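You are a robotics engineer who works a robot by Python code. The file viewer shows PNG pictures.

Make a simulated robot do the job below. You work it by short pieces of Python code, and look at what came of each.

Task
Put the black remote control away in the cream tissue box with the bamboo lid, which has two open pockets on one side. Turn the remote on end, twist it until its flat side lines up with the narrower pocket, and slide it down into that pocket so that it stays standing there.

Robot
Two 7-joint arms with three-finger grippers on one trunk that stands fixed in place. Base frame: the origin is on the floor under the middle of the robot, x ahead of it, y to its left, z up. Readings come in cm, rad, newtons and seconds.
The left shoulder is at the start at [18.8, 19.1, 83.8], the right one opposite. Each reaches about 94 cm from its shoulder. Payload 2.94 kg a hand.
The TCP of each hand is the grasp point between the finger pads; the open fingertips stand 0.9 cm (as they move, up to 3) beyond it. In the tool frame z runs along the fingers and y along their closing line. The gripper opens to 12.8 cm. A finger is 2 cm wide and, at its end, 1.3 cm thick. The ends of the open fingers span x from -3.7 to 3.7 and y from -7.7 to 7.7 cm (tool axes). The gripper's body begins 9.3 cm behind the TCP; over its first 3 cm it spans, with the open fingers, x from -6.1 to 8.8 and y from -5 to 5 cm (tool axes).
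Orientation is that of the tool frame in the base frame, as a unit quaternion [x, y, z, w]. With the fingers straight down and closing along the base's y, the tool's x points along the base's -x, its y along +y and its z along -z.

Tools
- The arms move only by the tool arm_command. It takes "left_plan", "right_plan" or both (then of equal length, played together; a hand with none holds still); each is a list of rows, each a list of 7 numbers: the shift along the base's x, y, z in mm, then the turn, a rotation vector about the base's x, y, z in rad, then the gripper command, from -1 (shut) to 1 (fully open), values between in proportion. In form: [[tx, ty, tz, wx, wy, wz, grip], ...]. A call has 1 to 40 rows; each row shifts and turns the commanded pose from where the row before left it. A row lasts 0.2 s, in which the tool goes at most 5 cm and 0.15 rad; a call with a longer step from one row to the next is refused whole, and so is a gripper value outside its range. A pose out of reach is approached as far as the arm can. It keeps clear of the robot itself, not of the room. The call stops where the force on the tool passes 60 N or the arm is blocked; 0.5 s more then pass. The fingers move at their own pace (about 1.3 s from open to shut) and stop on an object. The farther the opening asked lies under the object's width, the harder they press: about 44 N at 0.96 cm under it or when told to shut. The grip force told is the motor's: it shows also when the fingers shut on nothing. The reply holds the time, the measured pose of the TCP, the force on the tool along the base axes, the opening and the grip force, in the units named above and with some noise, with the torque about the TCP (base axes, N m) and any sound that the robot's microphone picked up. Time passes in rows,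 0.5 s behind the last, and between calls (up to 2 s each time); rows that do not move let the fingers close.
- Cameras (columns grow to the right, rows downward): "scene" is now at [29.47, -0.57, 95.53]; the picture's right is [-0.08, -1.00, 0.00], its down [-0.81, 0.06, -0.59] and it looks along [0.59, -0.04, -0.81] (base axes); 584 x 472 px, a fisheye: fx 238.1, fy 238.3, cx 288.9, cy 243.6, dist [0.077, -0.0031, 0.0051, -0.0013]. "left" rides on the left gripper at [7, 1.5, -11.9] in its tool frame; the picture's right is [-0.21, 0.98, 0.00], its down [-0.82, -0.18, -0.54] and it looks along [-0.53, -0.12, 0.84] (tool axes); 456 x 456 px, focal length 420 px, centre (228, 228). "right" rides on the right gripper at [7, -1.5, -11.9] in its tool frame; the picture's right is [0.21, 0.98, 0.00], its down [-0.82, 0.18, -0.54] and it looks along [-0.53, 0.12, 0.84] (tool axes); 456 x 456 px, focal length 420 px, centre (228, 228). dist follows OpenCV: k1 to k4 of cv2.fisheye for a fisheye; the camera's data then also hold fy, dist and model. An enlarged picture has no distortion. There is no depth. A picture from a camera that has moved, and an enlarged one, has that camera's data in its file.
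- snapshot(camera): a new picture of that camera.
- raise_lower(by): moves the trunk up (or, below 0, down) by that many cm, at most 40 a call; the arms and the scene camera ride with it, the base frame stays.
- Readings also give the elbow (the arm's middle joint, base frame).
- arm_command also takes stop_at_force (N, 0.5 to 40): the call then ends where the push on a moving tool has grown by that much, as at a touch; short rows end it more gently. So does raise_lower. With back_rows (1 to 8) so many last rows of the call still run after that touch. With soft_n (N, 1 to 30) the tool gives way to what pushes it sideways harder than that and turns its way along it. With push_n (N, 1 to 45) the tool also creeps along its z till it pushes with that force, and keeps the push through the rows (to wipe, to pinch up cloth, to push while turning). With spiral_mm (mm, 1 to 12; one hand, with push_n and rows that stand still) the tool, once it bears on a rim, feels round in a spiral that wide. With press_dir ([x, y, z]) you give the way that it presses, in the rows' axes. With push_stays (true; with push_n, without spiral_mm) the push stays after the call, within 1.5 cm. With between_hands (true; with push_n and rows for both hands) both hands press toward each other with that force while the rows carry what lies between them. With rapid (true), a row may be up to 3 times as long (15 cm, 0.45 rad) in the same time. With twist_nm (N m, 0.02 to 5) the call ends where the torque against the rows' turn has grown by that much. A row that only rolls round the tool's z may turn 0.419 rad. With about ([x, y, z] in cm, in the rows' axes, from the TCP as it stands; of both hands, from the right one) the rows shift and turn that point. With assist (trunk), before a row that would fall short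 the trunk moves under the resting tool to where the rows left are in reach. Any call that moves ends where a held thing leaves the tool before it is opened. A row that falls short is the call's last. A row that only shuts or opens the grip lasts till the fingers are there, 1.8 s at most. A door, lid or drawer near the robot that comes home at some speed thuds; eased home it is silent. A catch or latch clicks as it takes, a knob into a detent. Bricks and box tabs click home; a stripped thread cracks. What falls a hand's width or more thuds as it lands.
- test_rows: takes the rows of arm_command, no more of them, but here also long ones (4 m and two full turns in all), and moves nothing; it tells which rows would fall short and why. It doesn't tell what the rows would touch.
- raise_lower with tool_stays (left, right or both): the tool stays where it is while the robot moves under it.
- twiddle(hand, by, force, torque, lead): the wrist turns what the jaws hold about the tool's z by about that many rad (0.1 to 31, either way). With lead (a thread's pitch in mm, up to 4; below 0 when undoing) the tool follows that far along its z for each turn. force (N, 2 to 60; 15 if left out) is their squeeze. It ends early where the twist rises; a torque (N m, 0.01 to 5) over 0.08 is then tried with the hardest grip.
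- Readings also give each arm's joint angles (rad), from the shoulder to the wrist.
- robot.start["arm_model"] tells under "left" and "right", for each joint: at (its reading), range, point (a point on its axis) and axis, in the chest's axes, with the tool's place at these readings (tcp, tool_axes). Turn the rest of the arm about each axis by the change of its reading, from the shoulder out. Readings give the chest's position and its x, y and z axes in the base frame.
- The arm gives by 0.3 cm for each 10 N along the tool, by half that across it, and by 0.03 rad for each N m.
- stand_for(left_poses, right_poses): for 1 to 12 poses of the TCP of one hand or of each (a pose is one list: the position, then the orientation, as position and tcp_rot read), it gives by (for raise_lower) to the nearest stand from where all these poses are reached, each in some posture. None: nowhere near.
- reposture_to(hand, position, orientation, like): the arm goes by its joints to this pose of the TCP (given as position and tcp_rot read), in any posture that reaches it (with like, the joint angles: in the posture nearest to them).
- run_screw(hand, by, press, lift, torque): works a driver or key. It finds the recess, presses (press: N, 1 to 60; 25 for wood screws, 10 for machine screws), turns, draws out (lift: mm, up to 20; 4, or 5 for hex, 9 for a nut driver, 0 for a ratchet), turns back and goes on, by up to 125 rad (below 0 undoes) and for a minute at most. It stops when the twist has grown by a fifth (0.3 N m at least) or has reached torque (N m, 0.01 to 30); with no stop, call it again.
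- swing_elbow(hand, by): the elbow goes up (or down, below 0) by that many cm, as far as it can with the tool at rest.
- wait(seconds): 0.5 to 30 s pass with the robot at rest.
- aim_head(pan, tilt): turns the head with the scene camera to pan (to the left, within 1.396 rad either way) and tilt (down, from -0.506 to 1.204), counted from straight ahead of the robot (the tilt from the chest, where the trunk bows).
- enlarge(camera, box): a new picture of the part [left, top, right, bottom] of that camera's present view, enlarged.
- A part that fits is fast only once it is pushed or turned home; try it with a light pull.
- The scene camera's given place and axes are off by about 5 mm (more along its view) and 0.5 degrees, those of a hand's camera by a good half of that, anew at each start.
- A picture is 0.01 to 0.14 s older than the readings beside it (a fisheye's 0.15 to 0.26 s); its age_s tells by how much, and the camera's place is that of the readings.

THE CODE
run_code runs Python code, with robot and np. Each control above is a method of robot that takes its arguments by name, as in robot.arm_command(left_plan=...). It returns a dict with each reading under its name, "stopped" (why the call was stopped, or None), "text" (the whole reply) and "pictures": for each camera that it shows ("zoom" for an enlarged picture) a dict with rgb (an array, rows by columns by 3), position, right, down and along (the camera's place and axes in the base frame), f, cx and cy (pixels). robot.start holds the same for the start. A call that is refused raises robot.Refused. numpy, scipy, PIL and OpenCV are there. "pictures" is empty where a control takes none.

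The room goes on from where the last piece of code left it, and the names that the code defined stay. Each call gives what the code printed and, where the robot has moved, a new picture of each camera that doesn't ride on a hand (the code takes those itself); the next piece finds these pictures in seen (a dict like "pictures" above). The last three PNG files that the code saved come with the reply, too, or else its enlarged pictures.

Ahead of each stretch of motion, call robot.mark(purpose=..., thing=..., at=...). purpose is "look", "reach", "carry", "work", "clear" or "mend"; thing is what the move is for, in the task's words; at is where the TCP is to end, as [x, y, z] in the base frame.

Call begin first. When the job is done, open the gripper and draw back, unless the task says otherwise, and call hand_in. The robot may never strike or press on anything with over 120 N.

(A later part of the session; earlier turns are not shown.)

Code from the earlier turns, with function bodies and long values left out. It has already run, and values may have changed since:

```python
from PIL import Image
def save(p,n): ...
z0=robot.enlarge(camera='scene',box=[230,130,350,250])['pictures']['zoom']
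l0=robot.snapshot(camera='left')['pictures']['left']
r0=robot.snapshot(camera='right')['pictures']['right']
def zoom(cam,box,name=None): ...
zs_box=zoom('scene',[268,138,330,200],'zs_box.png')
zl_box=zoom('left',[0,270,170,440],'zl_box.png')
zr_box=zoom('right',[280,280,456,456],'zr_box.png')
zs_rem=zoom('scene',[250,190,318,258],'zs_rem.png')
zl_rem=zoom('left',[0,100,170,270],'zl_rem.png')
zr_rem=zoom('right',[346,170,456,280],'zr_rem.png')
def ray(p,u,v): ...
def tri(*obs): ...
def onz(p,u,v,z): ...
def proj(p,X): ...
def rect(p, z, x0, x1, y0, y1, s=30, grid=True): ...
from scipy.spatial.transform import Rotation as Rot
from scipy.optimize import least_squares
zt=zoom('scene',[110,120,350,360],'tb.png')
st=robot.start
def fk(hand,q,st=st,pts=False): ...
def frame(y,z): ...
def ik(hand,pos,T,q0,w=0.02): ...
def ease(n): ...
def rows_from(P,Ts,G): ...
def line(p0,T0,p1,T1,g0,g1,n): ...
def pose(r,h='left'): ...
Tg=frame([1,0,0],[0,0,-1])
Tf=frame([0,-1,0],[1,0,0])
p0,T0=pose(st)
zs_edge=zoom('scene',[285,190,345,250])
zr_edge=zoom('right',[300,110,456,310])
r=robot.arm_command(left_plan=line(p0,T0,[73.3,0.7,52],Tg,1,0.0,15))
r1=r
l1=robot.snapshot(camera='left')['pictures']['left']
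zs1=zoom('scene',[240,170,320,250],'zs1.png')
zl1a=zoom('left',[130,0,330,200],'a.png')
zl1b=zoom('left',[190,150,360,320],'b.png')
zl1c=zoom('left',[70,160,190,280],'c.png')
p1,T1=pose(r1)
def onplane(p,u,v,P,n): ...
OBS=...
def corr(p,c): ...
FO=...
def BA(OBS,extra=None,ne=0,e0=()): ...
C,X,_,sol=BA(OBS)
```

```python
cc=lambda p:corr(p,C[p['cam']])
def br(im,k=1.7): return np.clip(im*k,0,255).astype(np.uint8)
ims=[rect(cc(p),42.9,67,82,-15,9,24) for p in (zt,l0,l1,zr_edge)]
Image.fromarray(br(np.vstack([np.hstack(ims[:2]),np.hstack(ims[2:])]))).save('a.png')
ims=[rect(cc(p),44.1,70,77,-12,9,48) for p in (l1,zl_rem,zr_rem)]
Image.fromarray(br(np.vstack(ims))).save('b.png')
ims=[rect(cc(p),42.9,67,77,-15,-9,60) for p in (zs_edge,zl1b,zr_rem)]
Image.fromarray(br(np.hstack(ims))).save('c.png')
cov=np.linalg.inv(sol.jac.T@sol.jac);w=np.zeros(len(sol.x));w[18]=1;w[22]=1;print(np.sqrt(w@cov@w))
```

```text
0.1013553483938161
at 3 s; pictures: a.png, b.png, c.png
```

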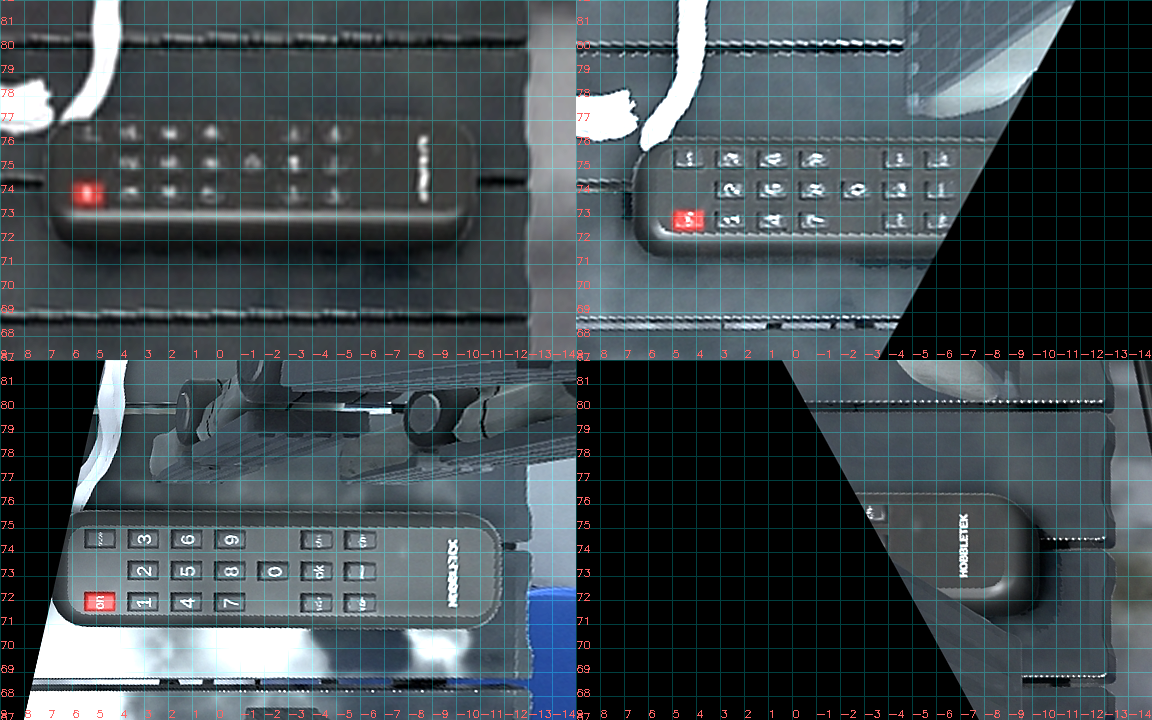

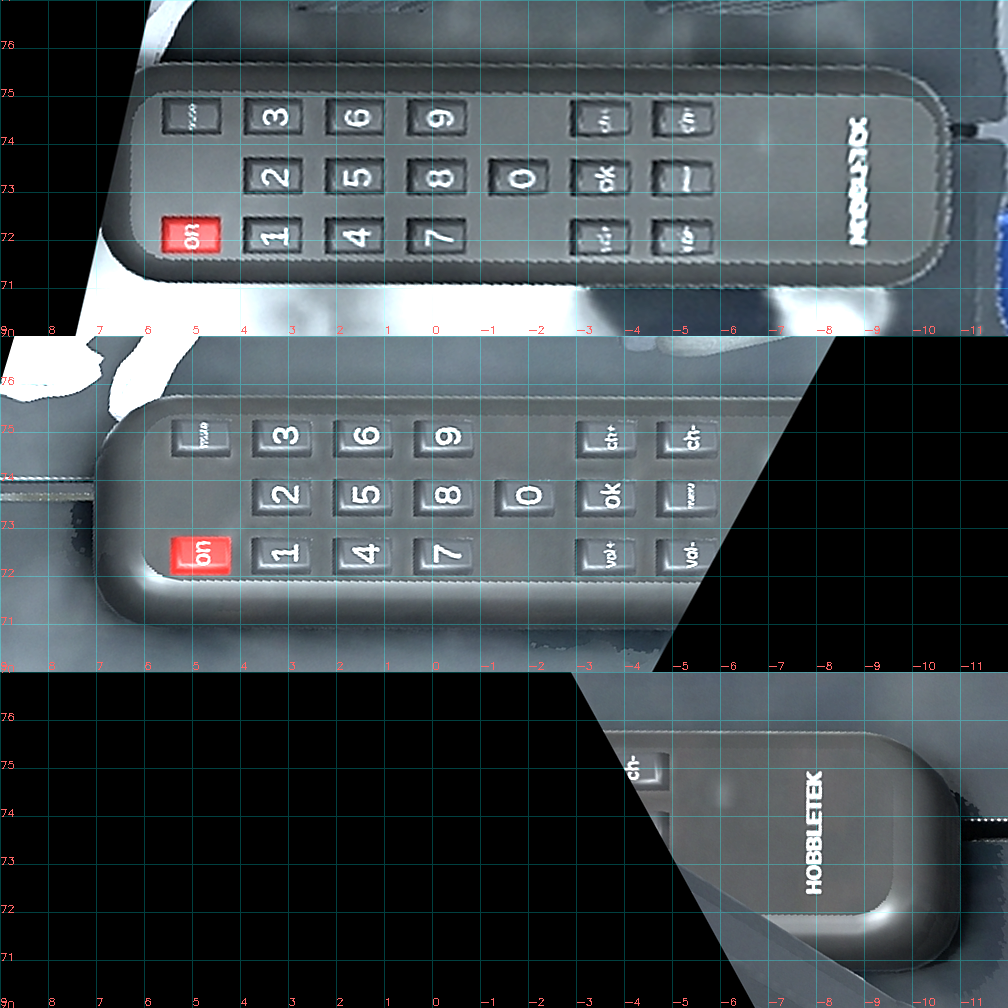

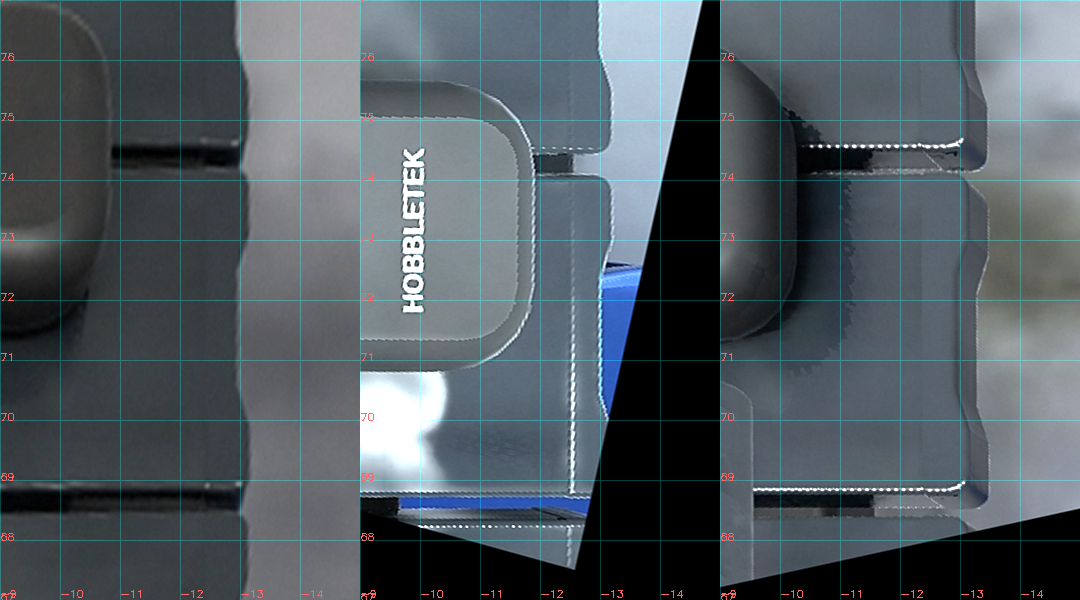

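```python
gcmd=lambda w:w/6.4-1
robot.mark(purpose='reach',thing='black remote control',at=[73.36,0.9,46.1])
rows=line(p1,T1,[73.36,0.9,46.1],T1,0,gcmd(5.8),7)
r=robot.arm_command(left_plan=rows+[[0,0,0,0,0,0,gcmd(5.8)],[0,0,0,0,0,0,gcmd(3.7)]])
print(r['text']); r2=r
l2=robot.snapshot(camera='left')['pictures']['left']; save(l2,'l2.png'); l2['cam']='l'
zs2=zoom('scene',[240,175,320,255],'zs2.png'); zs2['cam']='s'
```

```text
time_s: 6.1
left_position: [73.5, 0.82, 45.74]
left_tcp_rot: [0.707, 0.707, 0.001, -0.001]
left_contact_force: [0.6, 0.7, -0.6]
left_mean force: [0.21, 0.15, -0.11]
left_wrist_torque: [-0.03, 0.01, -0.01]
left_opening: 4.59
left_gripper_force: 36.1
left_joint angles: [1.929, 0.73, -1.121, 1.312, 1.236, -1.529, -0.588]
left_elbow: [52.36, 27.04, 72.22]
right_position: [61.68, -31.31, 68.1]
right_tcp_rot: [0.0, 1.0, -0.001, 0.0]
right_contact_force: [-0.1, 0.4, 0.0]
right_mean force: [0.01, -0.04, -0.06]
right_wrist_torque: [-0.01, -0.01, 0.03]
right_opening: 12.8
right_gripper_force: 0.0
right_joint angles: [1.431, 1.405, -0.185, 1.897, 1.513, -2.011, 0.754]
right_elbow: [37.26, -49.94, 77.8]
left joints allow a turn about the tool's z of: [2.443, -4.538]
trunk travel left (down, up): [-6.2, 48.5]
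chest position: [14.04, -0.04, 85.08]
chest axes: [[0.6839, 0.0, -0.7295], [0.0, 1.0, 0.0], [0.7295, 0.0, 0.6839]]
head pan, tilt: [-0.075, 0.942]
at 6 s; pictures: scene, l2.png, zs2.png
```

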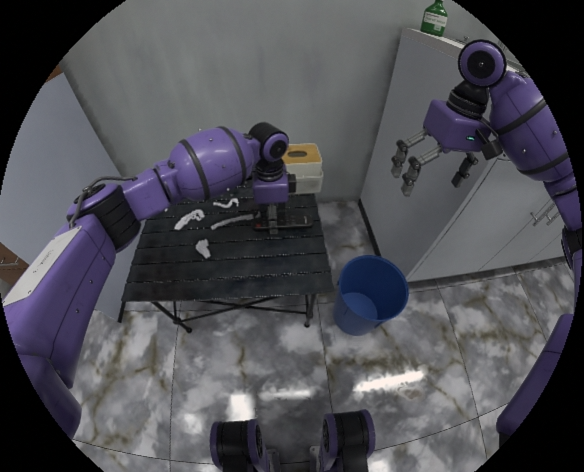

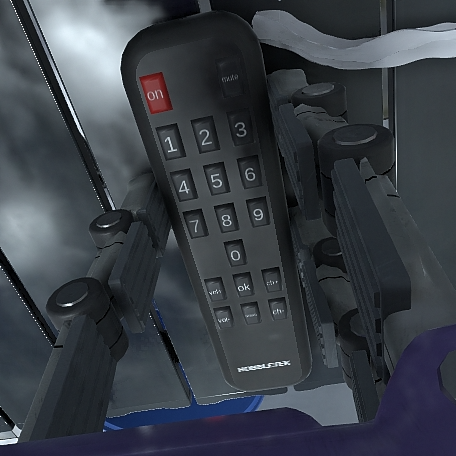

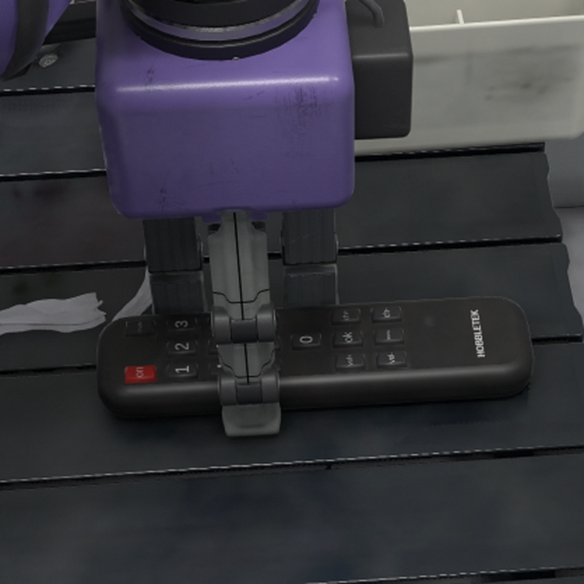

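```python
p2,T2=pose(r2)
print(T2.T@(l2['position']-p2))
for n,a,b in (('on',(155.5,94),(139,375)),('1',(171,144),(182,370)),('0',(235.5,255),(306,340)),('ok',(244,287),(348,337)),('H',(240.5,369),(481,354)),('K',(287,363),(474,312))):
    Xw,e=tri((cc(l2),*a),(cc(zs2),*b));print(n,Xw,e,T2.T@(Xw-p2))
ims=[rect(cc(p),50.2,84,91,-17,0,55) for p in (zs_box,zl_box,zr_box)]
Image.fromarray(np.vstack(ims)).save('a.png')
ims=[rect(cc(p),52.9,86,93,-17,0,55) for p in (zs_box,zl_box,zr_box)]
Image.fromarray(np.vstack(ims)).save('c.png')
```

```text
[  7.04   1.48 -12.15]
on [72.26  5.09 44.75] [0.05, 0.05] [ 4.26 -1.24  1.  ]
1 [72.29  3.41 44.86] [0.03, 0.03] [ 2.58 -1.21  0.89]
0 [73.44 -1.54 44.89] [0.01, 0.01] [-2.36 -0.06  0.84]
ok [73.45 -3.21 44.9 ] [0.0, 0.0] [-4.03 -0.05  0.83]
H [72.25 -8.4  44.74] [0.03, 0.03] [-9.22 -1.25  0.97]
K [74.49 -8.4  44.77] [0.01, 0.01] [-9.22  0.99  0.95]
at 6 s; pictures: a.png, c.png
```

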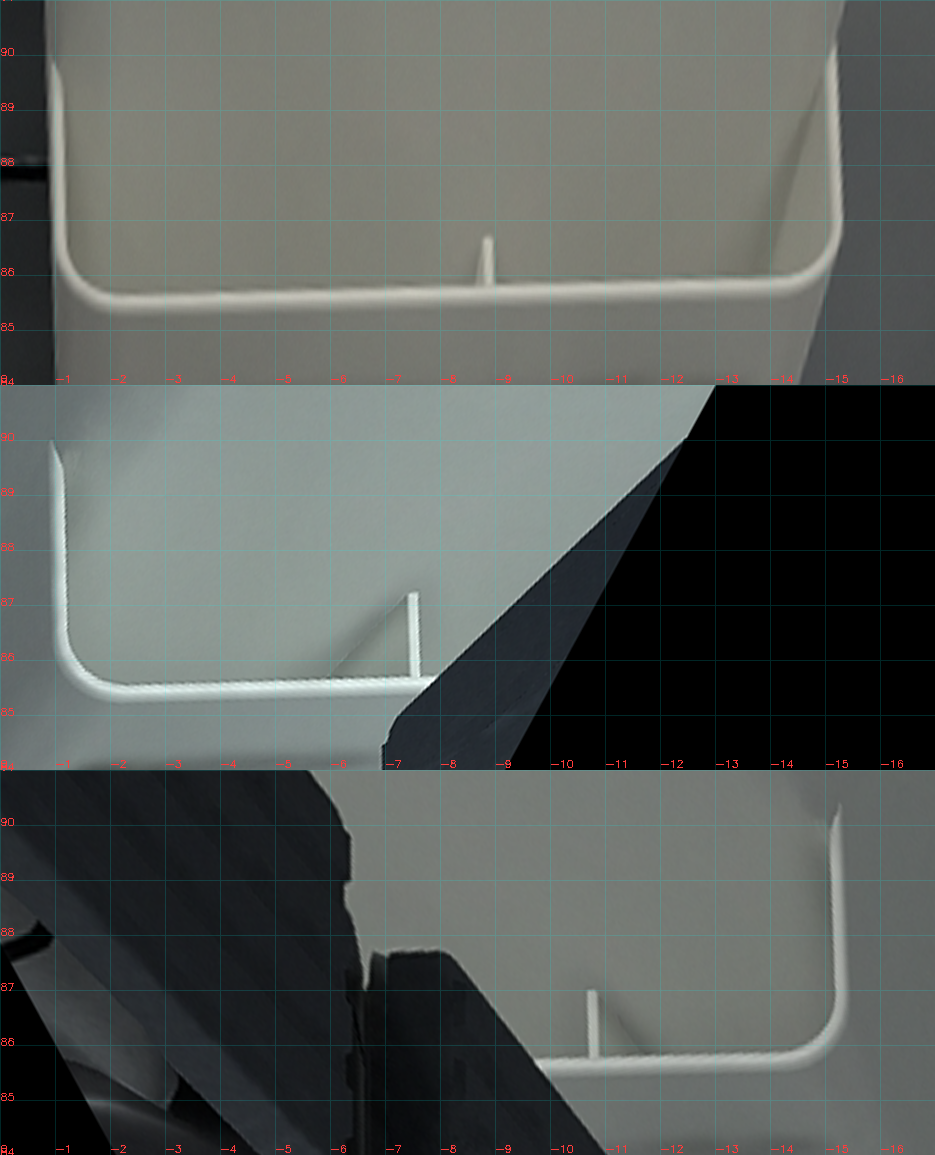

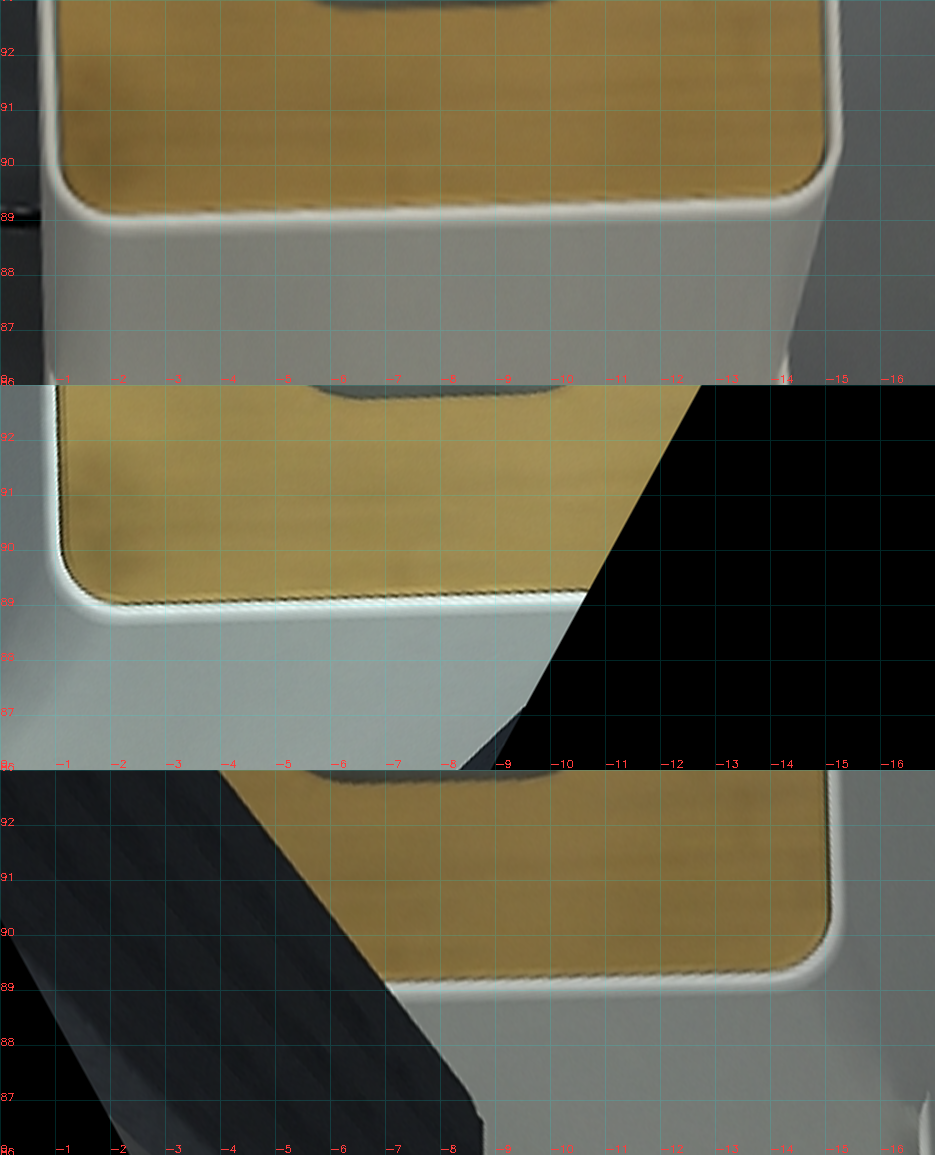

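```python
CO=np.array([7.03,1.5,-11.93])
def tcp_cam(p,T): return p['position']-T@CO
p2c=tcp_cam(l2,T2);print(p2c,tcp_cam(l1,T1),tcp_cam(l0,T0))
Tf2=Rot.from_euler('z',1.45,degrees=True).as_matrix()@Tf
rem_c=T2.T@(np.array([73.42,-10.5,43.9])-p2c);print('bottom centre in tool',rem_c)
goal=np.array([87.45,-12.23,52.4])-Tf2@rem_c;print(goal)
n=24;s=ease(n)
B=[p2c,p2c+[0,0,13],goal+[-7,6,3],goal]
P=[(1-k)**3*B[0]+3*k*(1-k)**2*B[1]+3*k*k*(1-k)*B[2]+k**3*B[3] for k in s]
sr=np.r_[np.zeros(3),ease(20),1]
rv=Rot.from_matrix(Tf2@T2.T).as_rotvec()
Ts=[Rot.from_rotvec(rv*k).as_matrix()@T2 for k in sr]
rows3=rows_from(P,Ts,[gcmd(3.7)]*(n+1))
cor=np.array([[x,y,z] for x in(-11.4,6.1) for y in(-2.3,2.3) for z in(1,3)])
q=np.array(r2['left_joint angles'])
for p,T in zip(P,Ts):
    W=p+cor@T.T;q,e=ik('left',p,T,q);J=fk('left',q,pts=True)[2]
    print(p,'low',W[W[:,2].argmin()],'maxx %.1f'%W[:4,0].max(),'wrist',J[5],round(e,2))
print(np.abs(np.linalg.norm(np.array(rows3)[:,3:6],axis=1)).max())
print(robot.test_rows(left_plan=rows3+[[0,0,-92,0,0,0,gcmd(3.7)]])['text'])
```

```text
[73.48  0.83 45.96] [73.    0.61 52.28] [67.37 16.1  65.94]
bottom centre in tool [-11.34  -0.06   2.03]
[ 85.42 -12.34  63.74]
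[73.48  0.83 45.96] low [ 71.18 -10.56  42.93] maxx 75.8 wrist [73.47  0.76 69.76] 0.0
[73.48  0.83 46.42] low [ 71.18 -10.56  43.39] maxx 75.8 wrist [73.47  0.76 70.22] 0.0
[73.5   0.81 47.2 ] low [ 71.2  -10.58  44.17] maxx 75.8 wrist [73.49  0.74 71.  ] 0.0
[73.53  0.76 48.28] low [ 71.23 -10.64  45.25] maxx 75.8 wrist [73.53  0.68 72.08] 0.0
[73.62  0.63 49.64] low [ 71.17 -10.66  46.35] maxx 75.8 wrist [73.18  0.12 73.43] 0.0
[73.78  0.41 51.24] low [ 71.08 -10.68  47.49] maxx 75.7 wrist [72.53 -0.87 74.97] 0.0
[74.02  0.08 52.93] low [ 71.   -10.68  48.52] maxx 75.6 wrist [71.57 -2.26 76.48] 0.0
[74.33 -0.34 54.52] low [ 70.96 -10.59  49.25] maxx 75.4 wrist [70.26 -3.95 77.69] 0.0
[74.71 -0.84 56.01] low [ 71.03 -10.41  49.74] maxx 75.4 wrist [68.67 -5.78 78.49] 0.0
[75.15 -1.41 57.39] low [ 71.29 -10.2   50.17] maxx 75.5 wrist [67.11 -7.48 78.95] 0.0
[75.65 -2.05 58.66] low [71.74 -9.99 50.54] maxx 75.7 wrist [65.61 -9.03 79.08] 0.0
[76.21 -2.75 59.81] low [72.38 -9.77 50.85] maxx 76.1 wrist [ 64.21 -10.39  78.89] 0.0
[76.83 -3.5  60.85] low [73.2  -9.56 51.13] maxx 76.6 wrist [ 62.92 -11.57  78.4 ] 0.0
[77.5  -4.3  61.76] low [74.19 -9.35 51.38] maxx 77.3 wrist [ 61.79 -12.53  77.64] 0.0
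[78.22 -5.14 62.55] low [75.36 -9.17 51.6 ] maxx 78.1 wrist [ 60.83 -13.28  76.61] 0.0
[78.99 -6.01 63.2 ] low [76.68 -9.03 51.8 ] maxx 79.1 wrist [ 60.07 -13.81  75.35] 0.0
[79.81 -6.91 63.71] low [78.16 -8.92 51.98] maxx 80.2 wrist [ 59.54 -14.11  73.88] 0.0
[80.68 -7.83 64.08] low [79.77 -8.87 52.15] maxx 81.4 wrist [ 59.24 -14.19  72.24] 0.0
[81.59 -8.76 64.31] low [81.51 -8.87 52.3 ] maxx 82.8 wrist [ 59.21 -14.06  70.44] 0.0
[82.54 -9.7  64.38] low [83.35 -8.94 52.42] maxx 84.2 wrist [ 59.45 -13.73  68.52] 0.0
[ 83.42 -10.55  64.32] low [85.04 -9.11 52.5 ] maxx 85.6 wrist [ 59.92 -13.34  66.8 ] 0.0
[ 84.17 -11.23  64.17] low [86.41 -9.32 52.53] maxx 86.8 wrist [ 60.47 -13.    65.43] 0.0
[ 84.75 -11.76  64.  ] low [87.45 -9.54 52.5 ] maxx 87.6 wrist [ 60.98 -12.78  64.43] 0.0
[ 85.18 -12.13  63.84] low [86.12 -9.8  52.44] maxx 88.2 wrist [ 61.38 -12.72  63.83] 0.0
[ 85.42 -12.34  63.74] low [ 86.37 -10.02  52.34] maxx 88.5 wrist [ 61.63 -12.94  63.73] 0.0
0.12671866271629853
every row is in reach
at 6 s; pictures: scene
```

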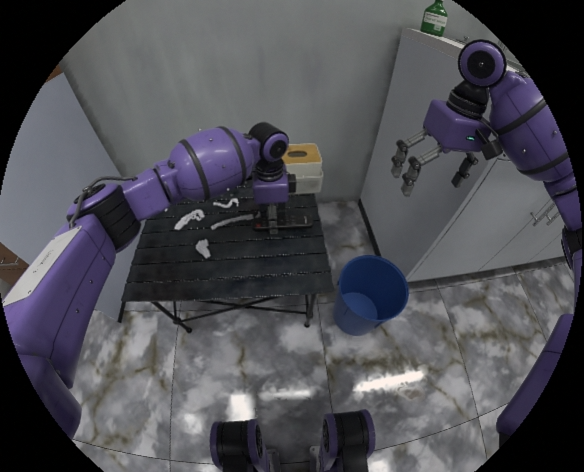

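```python
goal=np.array([87.45,-12.23,53.1])-Tf2@rem_c
B=[p2c,p2c+[0,0,13],goal+[-7,10,3],goal]
P=[(1-k)**3*B[0]+3*k*(1-k)**2*B[1]+3*k*k*(1-k)*B[2]+k**3*B[3] for k in s]
rows3=rows_from(P,Ts,[gcmd(3.7)]*(n+1))
t=robot.test_rows(left_plan=rows3)['text'];print(t)
assert 'every row' in t
robot.mark(purpose='carry',thing='black remote control',at=[85.4,-12.3,54.7])
r=robot.arm_command(left_plan=rows3);r3=r;print(r['text'])
l3=robot.snapshot(camera='left')['pictures']['left']; save(l3,'l3.png'); l3['cam']='l'
zr3=zoom('right',[280,280,456,456],'zr3.png'); zr3['cam']='r'
zs3=zoom('scene',[260,100,360,200],'zs3.png'); zs3['cam']='s'
p3,T3=pose(r3);print(tcp_cam(l3,T3),goal,np.degrees(Rot.from_matrix(Tf2@T3.T).as_rotvec()))
```

```text
every row is in reach
time_s: 11.3
left_position: [85.51, -12.3, 64.31]
left_tcp_rot: [0.707, 0.009, 0.707, -0.01]
left_contact_force: [0.9, -0.6, 0.2]
left_wrist_torque: [-0.03, 0.01, -0.01]
left_opening: 4.59
left_gripper_force: 35.8
left_joint angles: [2.042, 0.525, -1.475, 1.44, -0.311, -1.445, -1.346]
left_elbow: [53.86, 18.68, 72.73]
right_position: [61.69, -31.32, 68.09]
right_tcp_rot: [0.0, 1.0, -0.002, 0.0]
right_contact_force: [-0.3, -0.5, 0.7]
right_wrist_torque: [0.07, 0.01, 0.0]
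right_opening: 12.8
right_gripper_force: 0.0
right_joint angles: [1.431, 1.405, -0.185, 1.897, 1.513, -2.011, 0.754]
right_elbow: [37.21, -50.15, 77.57]
left joints allow a turn about the tool's z of: [0.0, -5.236]
trunk travel left (down, up): [-6.2, 48.5]
chest position: [14.04, -0.05, 85.12]
chest axes: [[0.684, 0.0002, -0.7295], [-0.0001, 1.0, 0.0002], [0.7295, -0.0001, 0.684]]
head pan, tilt: [-0.075, 0.942]
[ 85.49 -12.48  64.51] [ 85.42 -12.34  64.44] [-0.08 -0.   -0.09]
at 11 s; pictures: scene, l3.png, zr3.png, zs3.png
```

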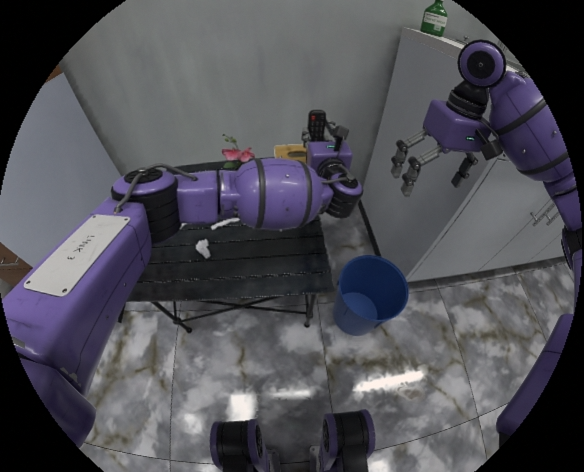

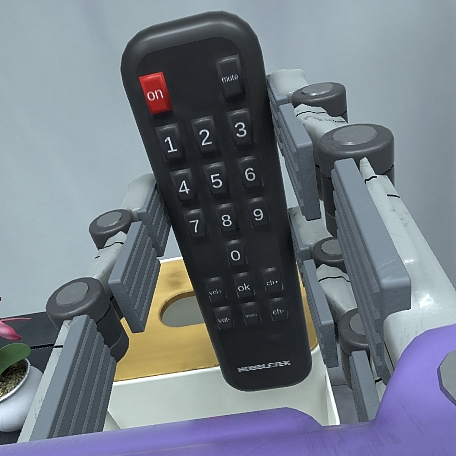

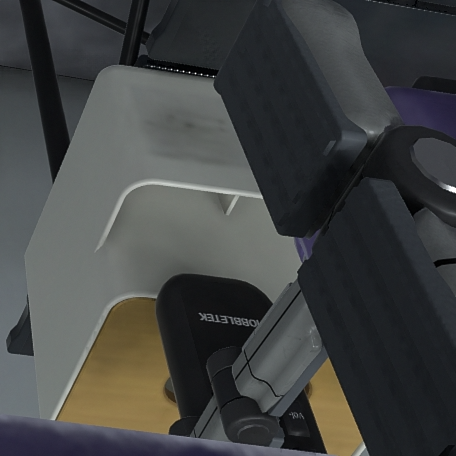

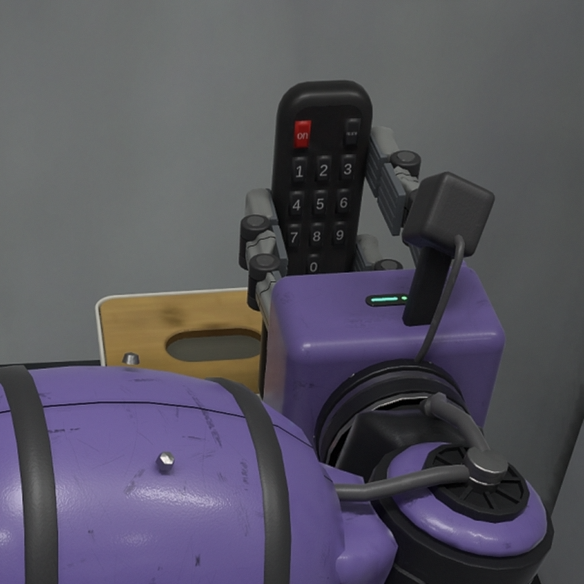

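```python
print('K',tri((cc(l3),287,363),(cc(zr3),203,317)))
print('on',tri((cc(l3),155.5,94),(cc(zs3),302,135)))
print('2',tri((cc(l3),206,137),(cc(zs3),323.5,170)))
print('0',tri((cc(l3),235.5,255),(cc(zs3),313.5,267)))
print('vol-',tri((cc(l3),223,318),(cc(zr3),295,416)))
zl3=zoom('left',[90,200,346,456]);zl3['cam']='l'
ims=[rect(cc(p),52.9,86,97,-17,0,40) for p in (zl3,zr_box)]
Image.fromarray(np.vstack(ims)).save('c.png')
```

```text
K (array([ 86.31, -13.56,  55.75]), [0.04, 0.04])
on (array([ 87.53, -11.06,  68.49]), [0.0, 0.0])
2 (array([ 87.77, -12.32,  66.63]), [0.04, 0.04])
0 (array([ 87.34, -12.29,  61.68]), [0.14, 0.14])
vol- (array([ 86.18, -11.32,  59.25]), [0.02, 0.02])
at 11 s; pictures: c.png
```

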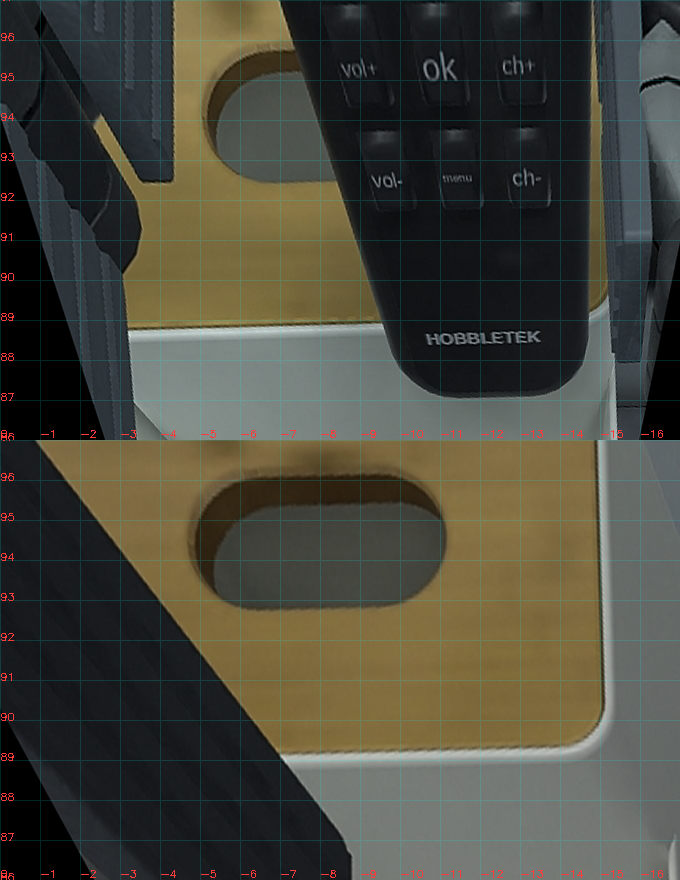

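```python
p3c=tcp_cam(l3,T3)
# hole centre and lid corner in l3, from the rectified picture
uv=proj(cc(zl3),[94.12,-5.05,52.9]);uv2=proj(cc(zr_box),[94.42,-4.85,52.9])
OBS2=dict(OBS)
OBS2['holeL']=[(zl3,*uv),(zr_box,*uv2),(zs_box,187,172)]
H2={'on':[(l2,155.5,94),(zs2,139,375)],'1':[(l2,171,144),(zs2,182,370)],'0':[(l2,235.5,255),(zs2,306,340)],'ok':[(l2,244,287),(zs2,348,337)],'H':[(l2,240.5,369),(zs2,481,354)],'K':[(l2,287,363),(zs2,474,312)]}
H3={'on':[(l3,155.5,94),(zs3,302,135)],'1':[(l3,171,144),(zs3,299.5,171.5)],'0':[(l3,235.5,255),(zs3,313.5,267)],'K':[(l3,287,363),(zr3,203,317)],'vol-':[(l3,223,318),(zr3,295,416)]}
def extra(Cc,e,Xd):
    res=[]
    for H,mv in((H2,0),(H3,1)):
        for n_,ob in H.items():
            Xi=Xd[n_]+[e[0],0,0]
            if mv: Xi=l3['position']+T3@T2.T@(Xi-l2['position'])
            for p,u,v in ob:
                res+=list((proj(corr(p,Cc[p['cam']]),Xi)-[u,v])/p['f']*np.linalg.norm(Xi-p['position'])/0.07)
    return res+[e[0]/0.2]
C2,X2,e2,sol2=BA(OBS2,extra,1,[0.])
for n_ in('on','0','ok','H','K'): print(n_,l3['position']+T3@T2.T@(X2[n_]+[e2[0],0,0]-l2['position']))
print(sol2.fun[-46:])
c2=lambda p:corr(p,C2[p['cam']])
dz=X2['hole'][2]-X['hole'][2]
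ims=[rect(c2(p),52.9+dz,87,91,-17,0,50) for p in (zl3,zr_box,zs_box)]+[rect(c2(p),50.2+dz,84.5,88.5,-17,0,50) for p in (zr_box,zs_box)]
Image.fromarray(np.vstack(ims)).save('c.png')
```

```text
cost 18.083136523006903 207 ext,half [2.66 3.2 ] [0.1  0.06]
s [ 0.1   0.55 -0.84] [-0.25 -0.33  0.44]
l [ 0.21 -0.13 -0.33] [ 0.07 -0.03  0.25]
r [-0.16 -0.08  0.1 ] [ 0.02 -0.04  0.09]
e [0.04] [0.03]
on [72.19  5.1  44.76] [0.05 0.04 0.1 ]
1 [72.19  3.42 44.76] [0.05 0.04 0.1 ]
3 [74.57  3.42 44.77] [0.06 0.04 0.1 ]
7 [72.16  0.14 44.76] [0.05 0.04 0.1 ]
9 [74.55  0.09 44.77] [0.06 0.05 0.1 ]
0 [73.33 -1.55 44.77] [0.05 0.04 0.1 ]
ok [73.34 -3.23 44.77] [0.05 0.05 0.1 ]
ch- [74.5  -4.87 44.76] [0.06 0.05 0.1 ]
vol- [72.1  -4.84 44.76] [0.05 0.06 0.1 ]
H [72.11 -8.47 44.59] [0.06 0.06 0.1 ]
K [74.37 -8.47 44.61] [0.06 0.06 0.09]
divb [89.04 -9.35 48.08] [0.13 0.06 0.11]
hole [94.42 -8.11 52.77] [0.15 0.06 0.1 ]
pl [89.97 -1.12 49.96] [0.18 0.07 0.16]
pr [ 90.01 -15.32  50.12] [0.18 0.08 0.16]
tis [87.73  1.57 43.33] [0.17 0.07 0.19]
holeL [94.4  -4.93 52.77] [0.17 0.07 0.12]
on [ 86.67 -11.21  68.78]
0 [ 86.67 -12.34  62.12]
ok [ 86.67 -12.35  60.45]
H [ 86.79 -11.1   55.21]
K [ 86.84 -13.37  55.2 ]
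[ 0.48 -0.47 -0.06  0.16 -1.34 -0.31 -0.14 -0.04 -0.15 -0.05 -0.05 -0.21
 -0.18  0.05 -0.14 -0.4  -0.05  0.26  0.29 -0.17  0.22  0.06 -0.23  0.06
  0.01 -0.97 -0.36  0.73  0.32 -0.84 -0.41  0.54 -0.21 -0.7  -0.3   0.48
 -0.52 -0.9  -0.59 -0.39 -0.43 -0.33  0.37 -0.02  0.19  0.22]
at 11 s; pictures: c.png
```

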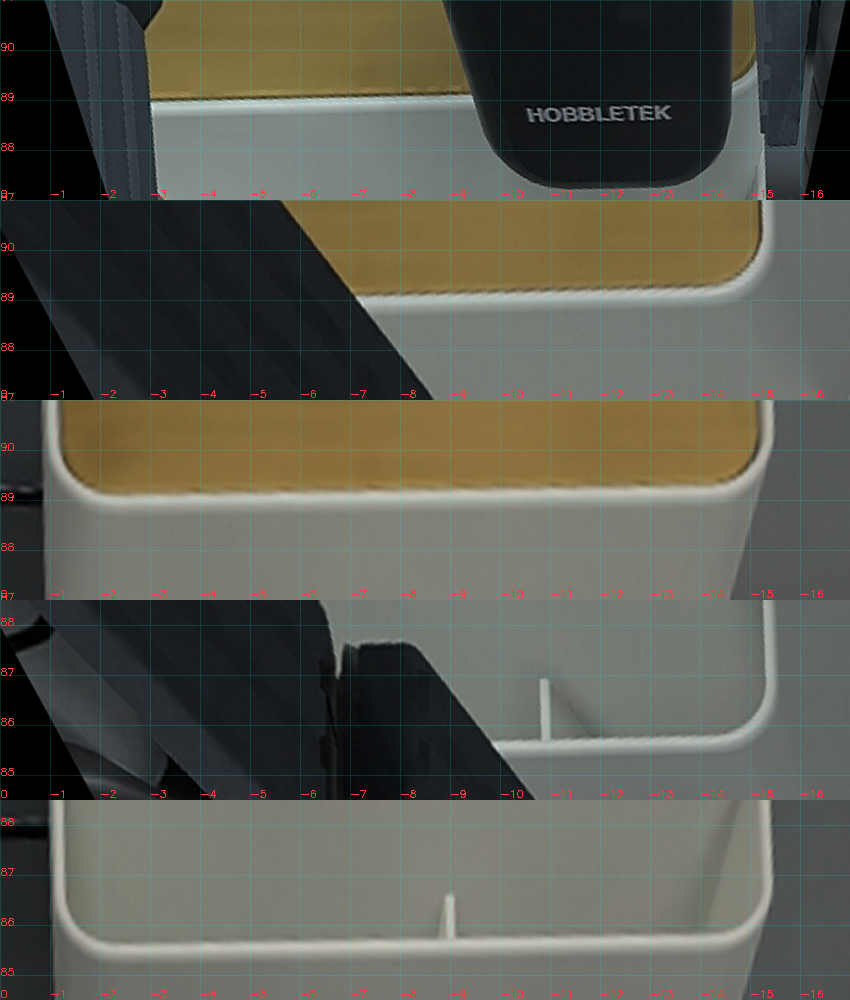

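```python
g=gcmd(3.7)
rows=[[-0.9,-0.1,-5,0,0,0,g]]*3+[[0,0,-5,0,0,0,g]]*15+[[0,0,-3,0,0,0,g],[0,0,-2,0,0,0,g]]+[[0,0,-1.2,0,0,0,g]]*8
robot.mark(purpose='carry',thing='black remote control',at=[85.2,-12.5,54.5])
r=robot.arm_command(left_plan=rows,stop_at_force=3);r4=r;print(r['stopped']);print(r['text'])
l4=robot.snapshot(camera='left')['pictures']['left']; save(l4,'l4.png'); l4['cam']='l'
zr4=zoom('right',[280,280,456,456],'zr4.png'); zr4['cam']='r'
zs4=zoom('scene',[260,110,360,210],'zs4.png'); zs4['cam']='s'
p4,T4=pose(r4);print(tcp_cam(l4,T4))
```

```text
stopped in row 26 (left hand): the force on the tool changed by as much as was asked; the commanded pose now lies on the row's line, as far along as the tool got
time_s: 16.9
left_position: [85.14, -12.3, 54.58]
left_tcp_rot: [0.707, 0.009, 0.707, -0.011]
left_contact_force: [-0.7, -0.3, 1.2]
left_wrist_torque: [-0.04, -0.05, -0.01]
left_opening: 4.59
left_gripper_force: 36.4
left_joint angles: [1.916, 0.424, -1.527, 1.232, -0.443, -1.375, -1.206]
left_elbow: [51.61, 16.89, 67.41]
right_position: [61.68, -31.31, 68.1]
right_tcp_rot: [0.0, 1.0, -0.001, 0.0]
right_contact_force: [0.9, -0.6, -0.5]
right_wrist_torque: [0.02, 0.05, -0.02]
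right_opening: 12.8
right_gripper_force: 0.0
right_joint angles: [1.431, 1.405, -0.185, 1.897, 1.513, -2.009, 0.754]
right_elbow: [37.21, -50.15, 77.57]
left joints allow a turn about the tool's z of: [0.873, -4.712]
trunk travel left (down, up): [-6.2, 48.5]
chest position: [14.02, -0.04, 85.12]
chest axes: [[0.6841, 0.0, -0.7293], [0.0, 1.0, 0.0], [0.7293, 0.0, 0.6841]]
head pan, tilt: [-0.075, 0.942]
stopped in row 26 (left hand): the force on the tool changed by as much as was asked; the commanded pose now lies on the row's line, as far along as the tool got
[ 85.2  -12.32  54.64]
at 17 s; pictures: scene, l4.png, zr4.png, zs4.png
```

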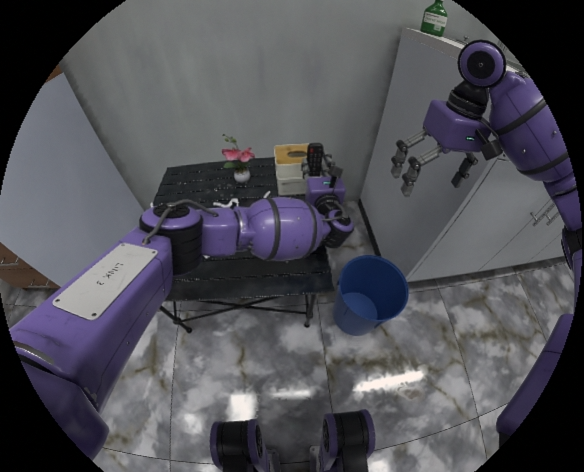

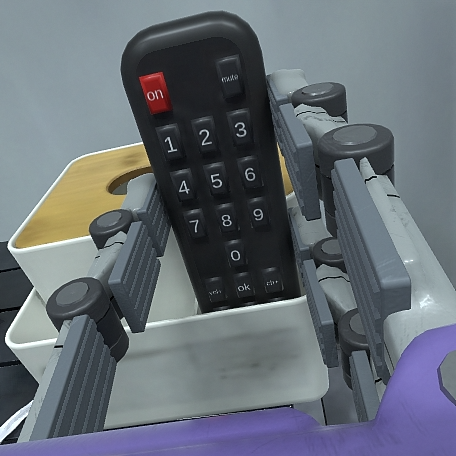

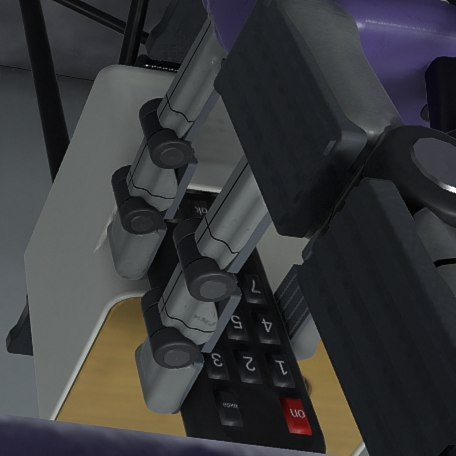

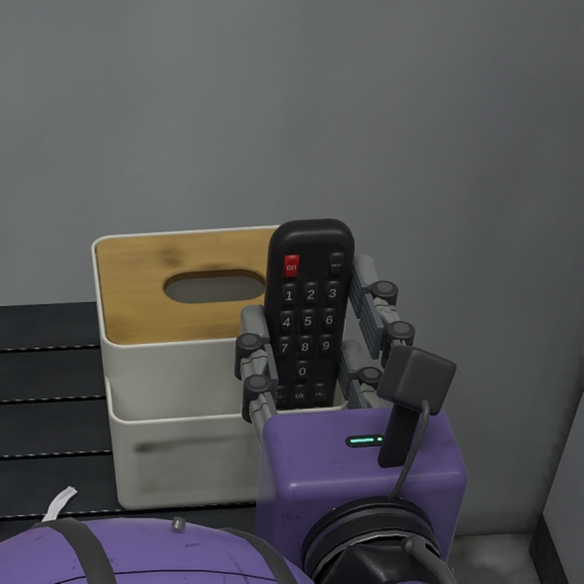

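```python
p4c=tcp_cam(l4,T4)
end=p4c+[-13,2,6]
s=ease(9);B=[p4c,p4c+[-8,-0.2,1.0],end]
P=[(1-k)**2*B[0]+2*k*(1-k)*B[1]+k*k*B[2] for k in s]
rows=[[0,0,0,0,0,0,gcmd(7.5)]]+rows_from(P,[T4]*10,list(np.linspace(gcmd(7.5),1,10)))
t=robot.test_rows(left_plan=rows)['text'];print(t);assert 'every row' in t
robot.mark(purpose='clear',thing='black remote control',at=[float(v) for v in end])
r=robot.arm_command(left_plan=rows);r5=r;print(r['text'])
l5=robot.snapshot(camera='left')['pictures']['left']; save(l5,'l5.png')
zr5=zoom('right',[280,280,456,456],'zr5.png')
zs5=zoom('scene',[230,110,350,230],'zs5.png')
```

```text
every row is in reach
time_s: 19.8
left_position: [72.06, -10.22, 60.39]
left_tcp_rot: [0.709, 0.01, 0.705, -0.011]
left_contact_force: [0.6, -0.4, -0.3]
left_wrist_torque: [0.0, 0.02, 0.03]
left_opening: 12.73
left_gripper_force: 0.2
left_joint angles: [1.887, 0.565, -1.525, 1.815, -0.463, -1.775, -1.391]
left_elbow: [51.57, 22.1, 67.89]
right_position: [61.68, -31.31, 68.1]
right_tcp_rot: [0.0, 1.0, -0.001, 0.0]
right_contact_force: [0.5, 0.1, 0.1]
right_wrist_torque: [0.01, -0.02, 0.03]
right_opening: 12.8
right_gripper_force: 0.1
right_joint angles: [1.431, 1.405, -0.185, 1.897, 1.513, -2.009, 0.754]
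right_elbow: [37.21, -50.15, 77.57]
left joints allow a turn about the tool's z of: [0.698, -4.887]
trunk travel left (down, up): [-6.2, 48.5]
chest position: [14.02, -0.04, 85.14]
chest axes: [[0.6842, 0.0, -0.7293], [0.0, 1.0, 0.0], [0.7293, 0.0, 0.6842]]
head pan, tilt: [-0.075, 0.942]
at 20 s; pictures: scene, l5.png, zr5.png, zs5.png
```

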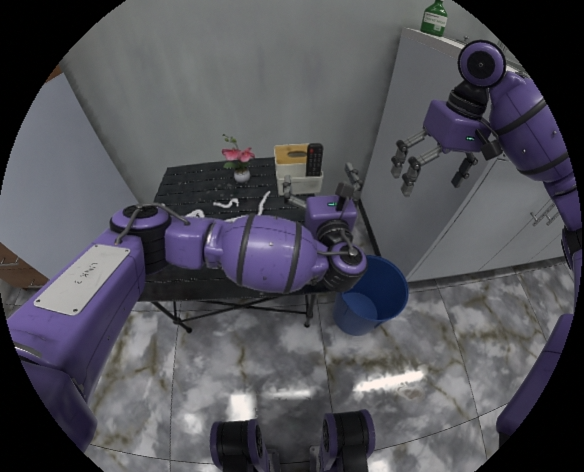

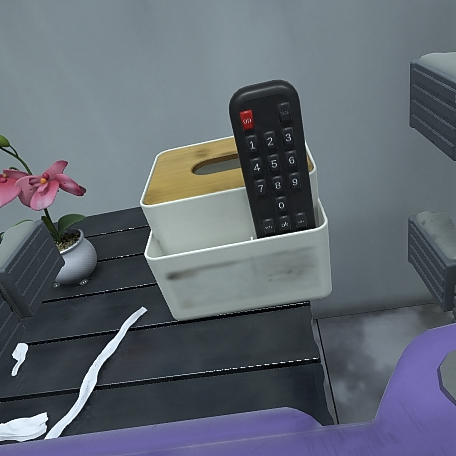

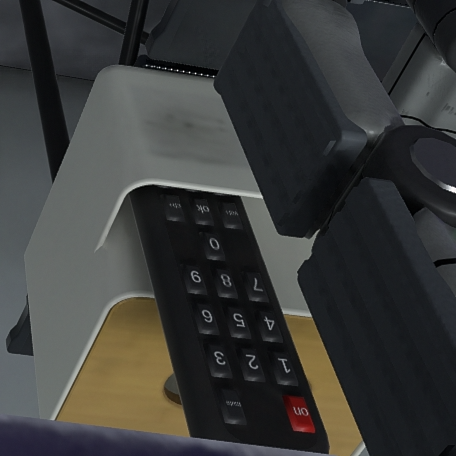

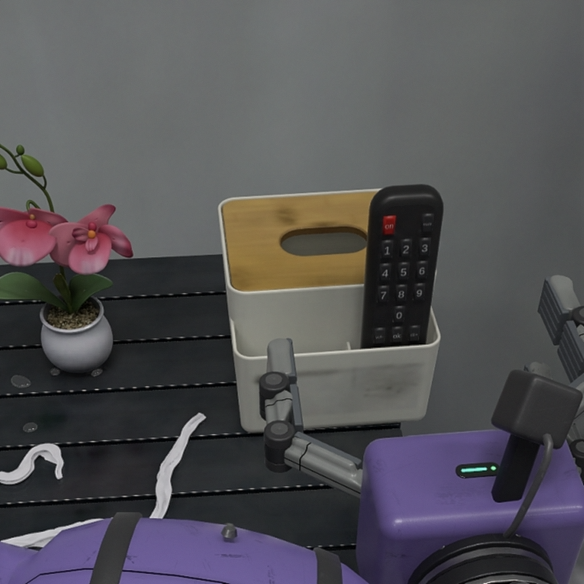

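Request:
hand_in()

```text
Handed in.
```

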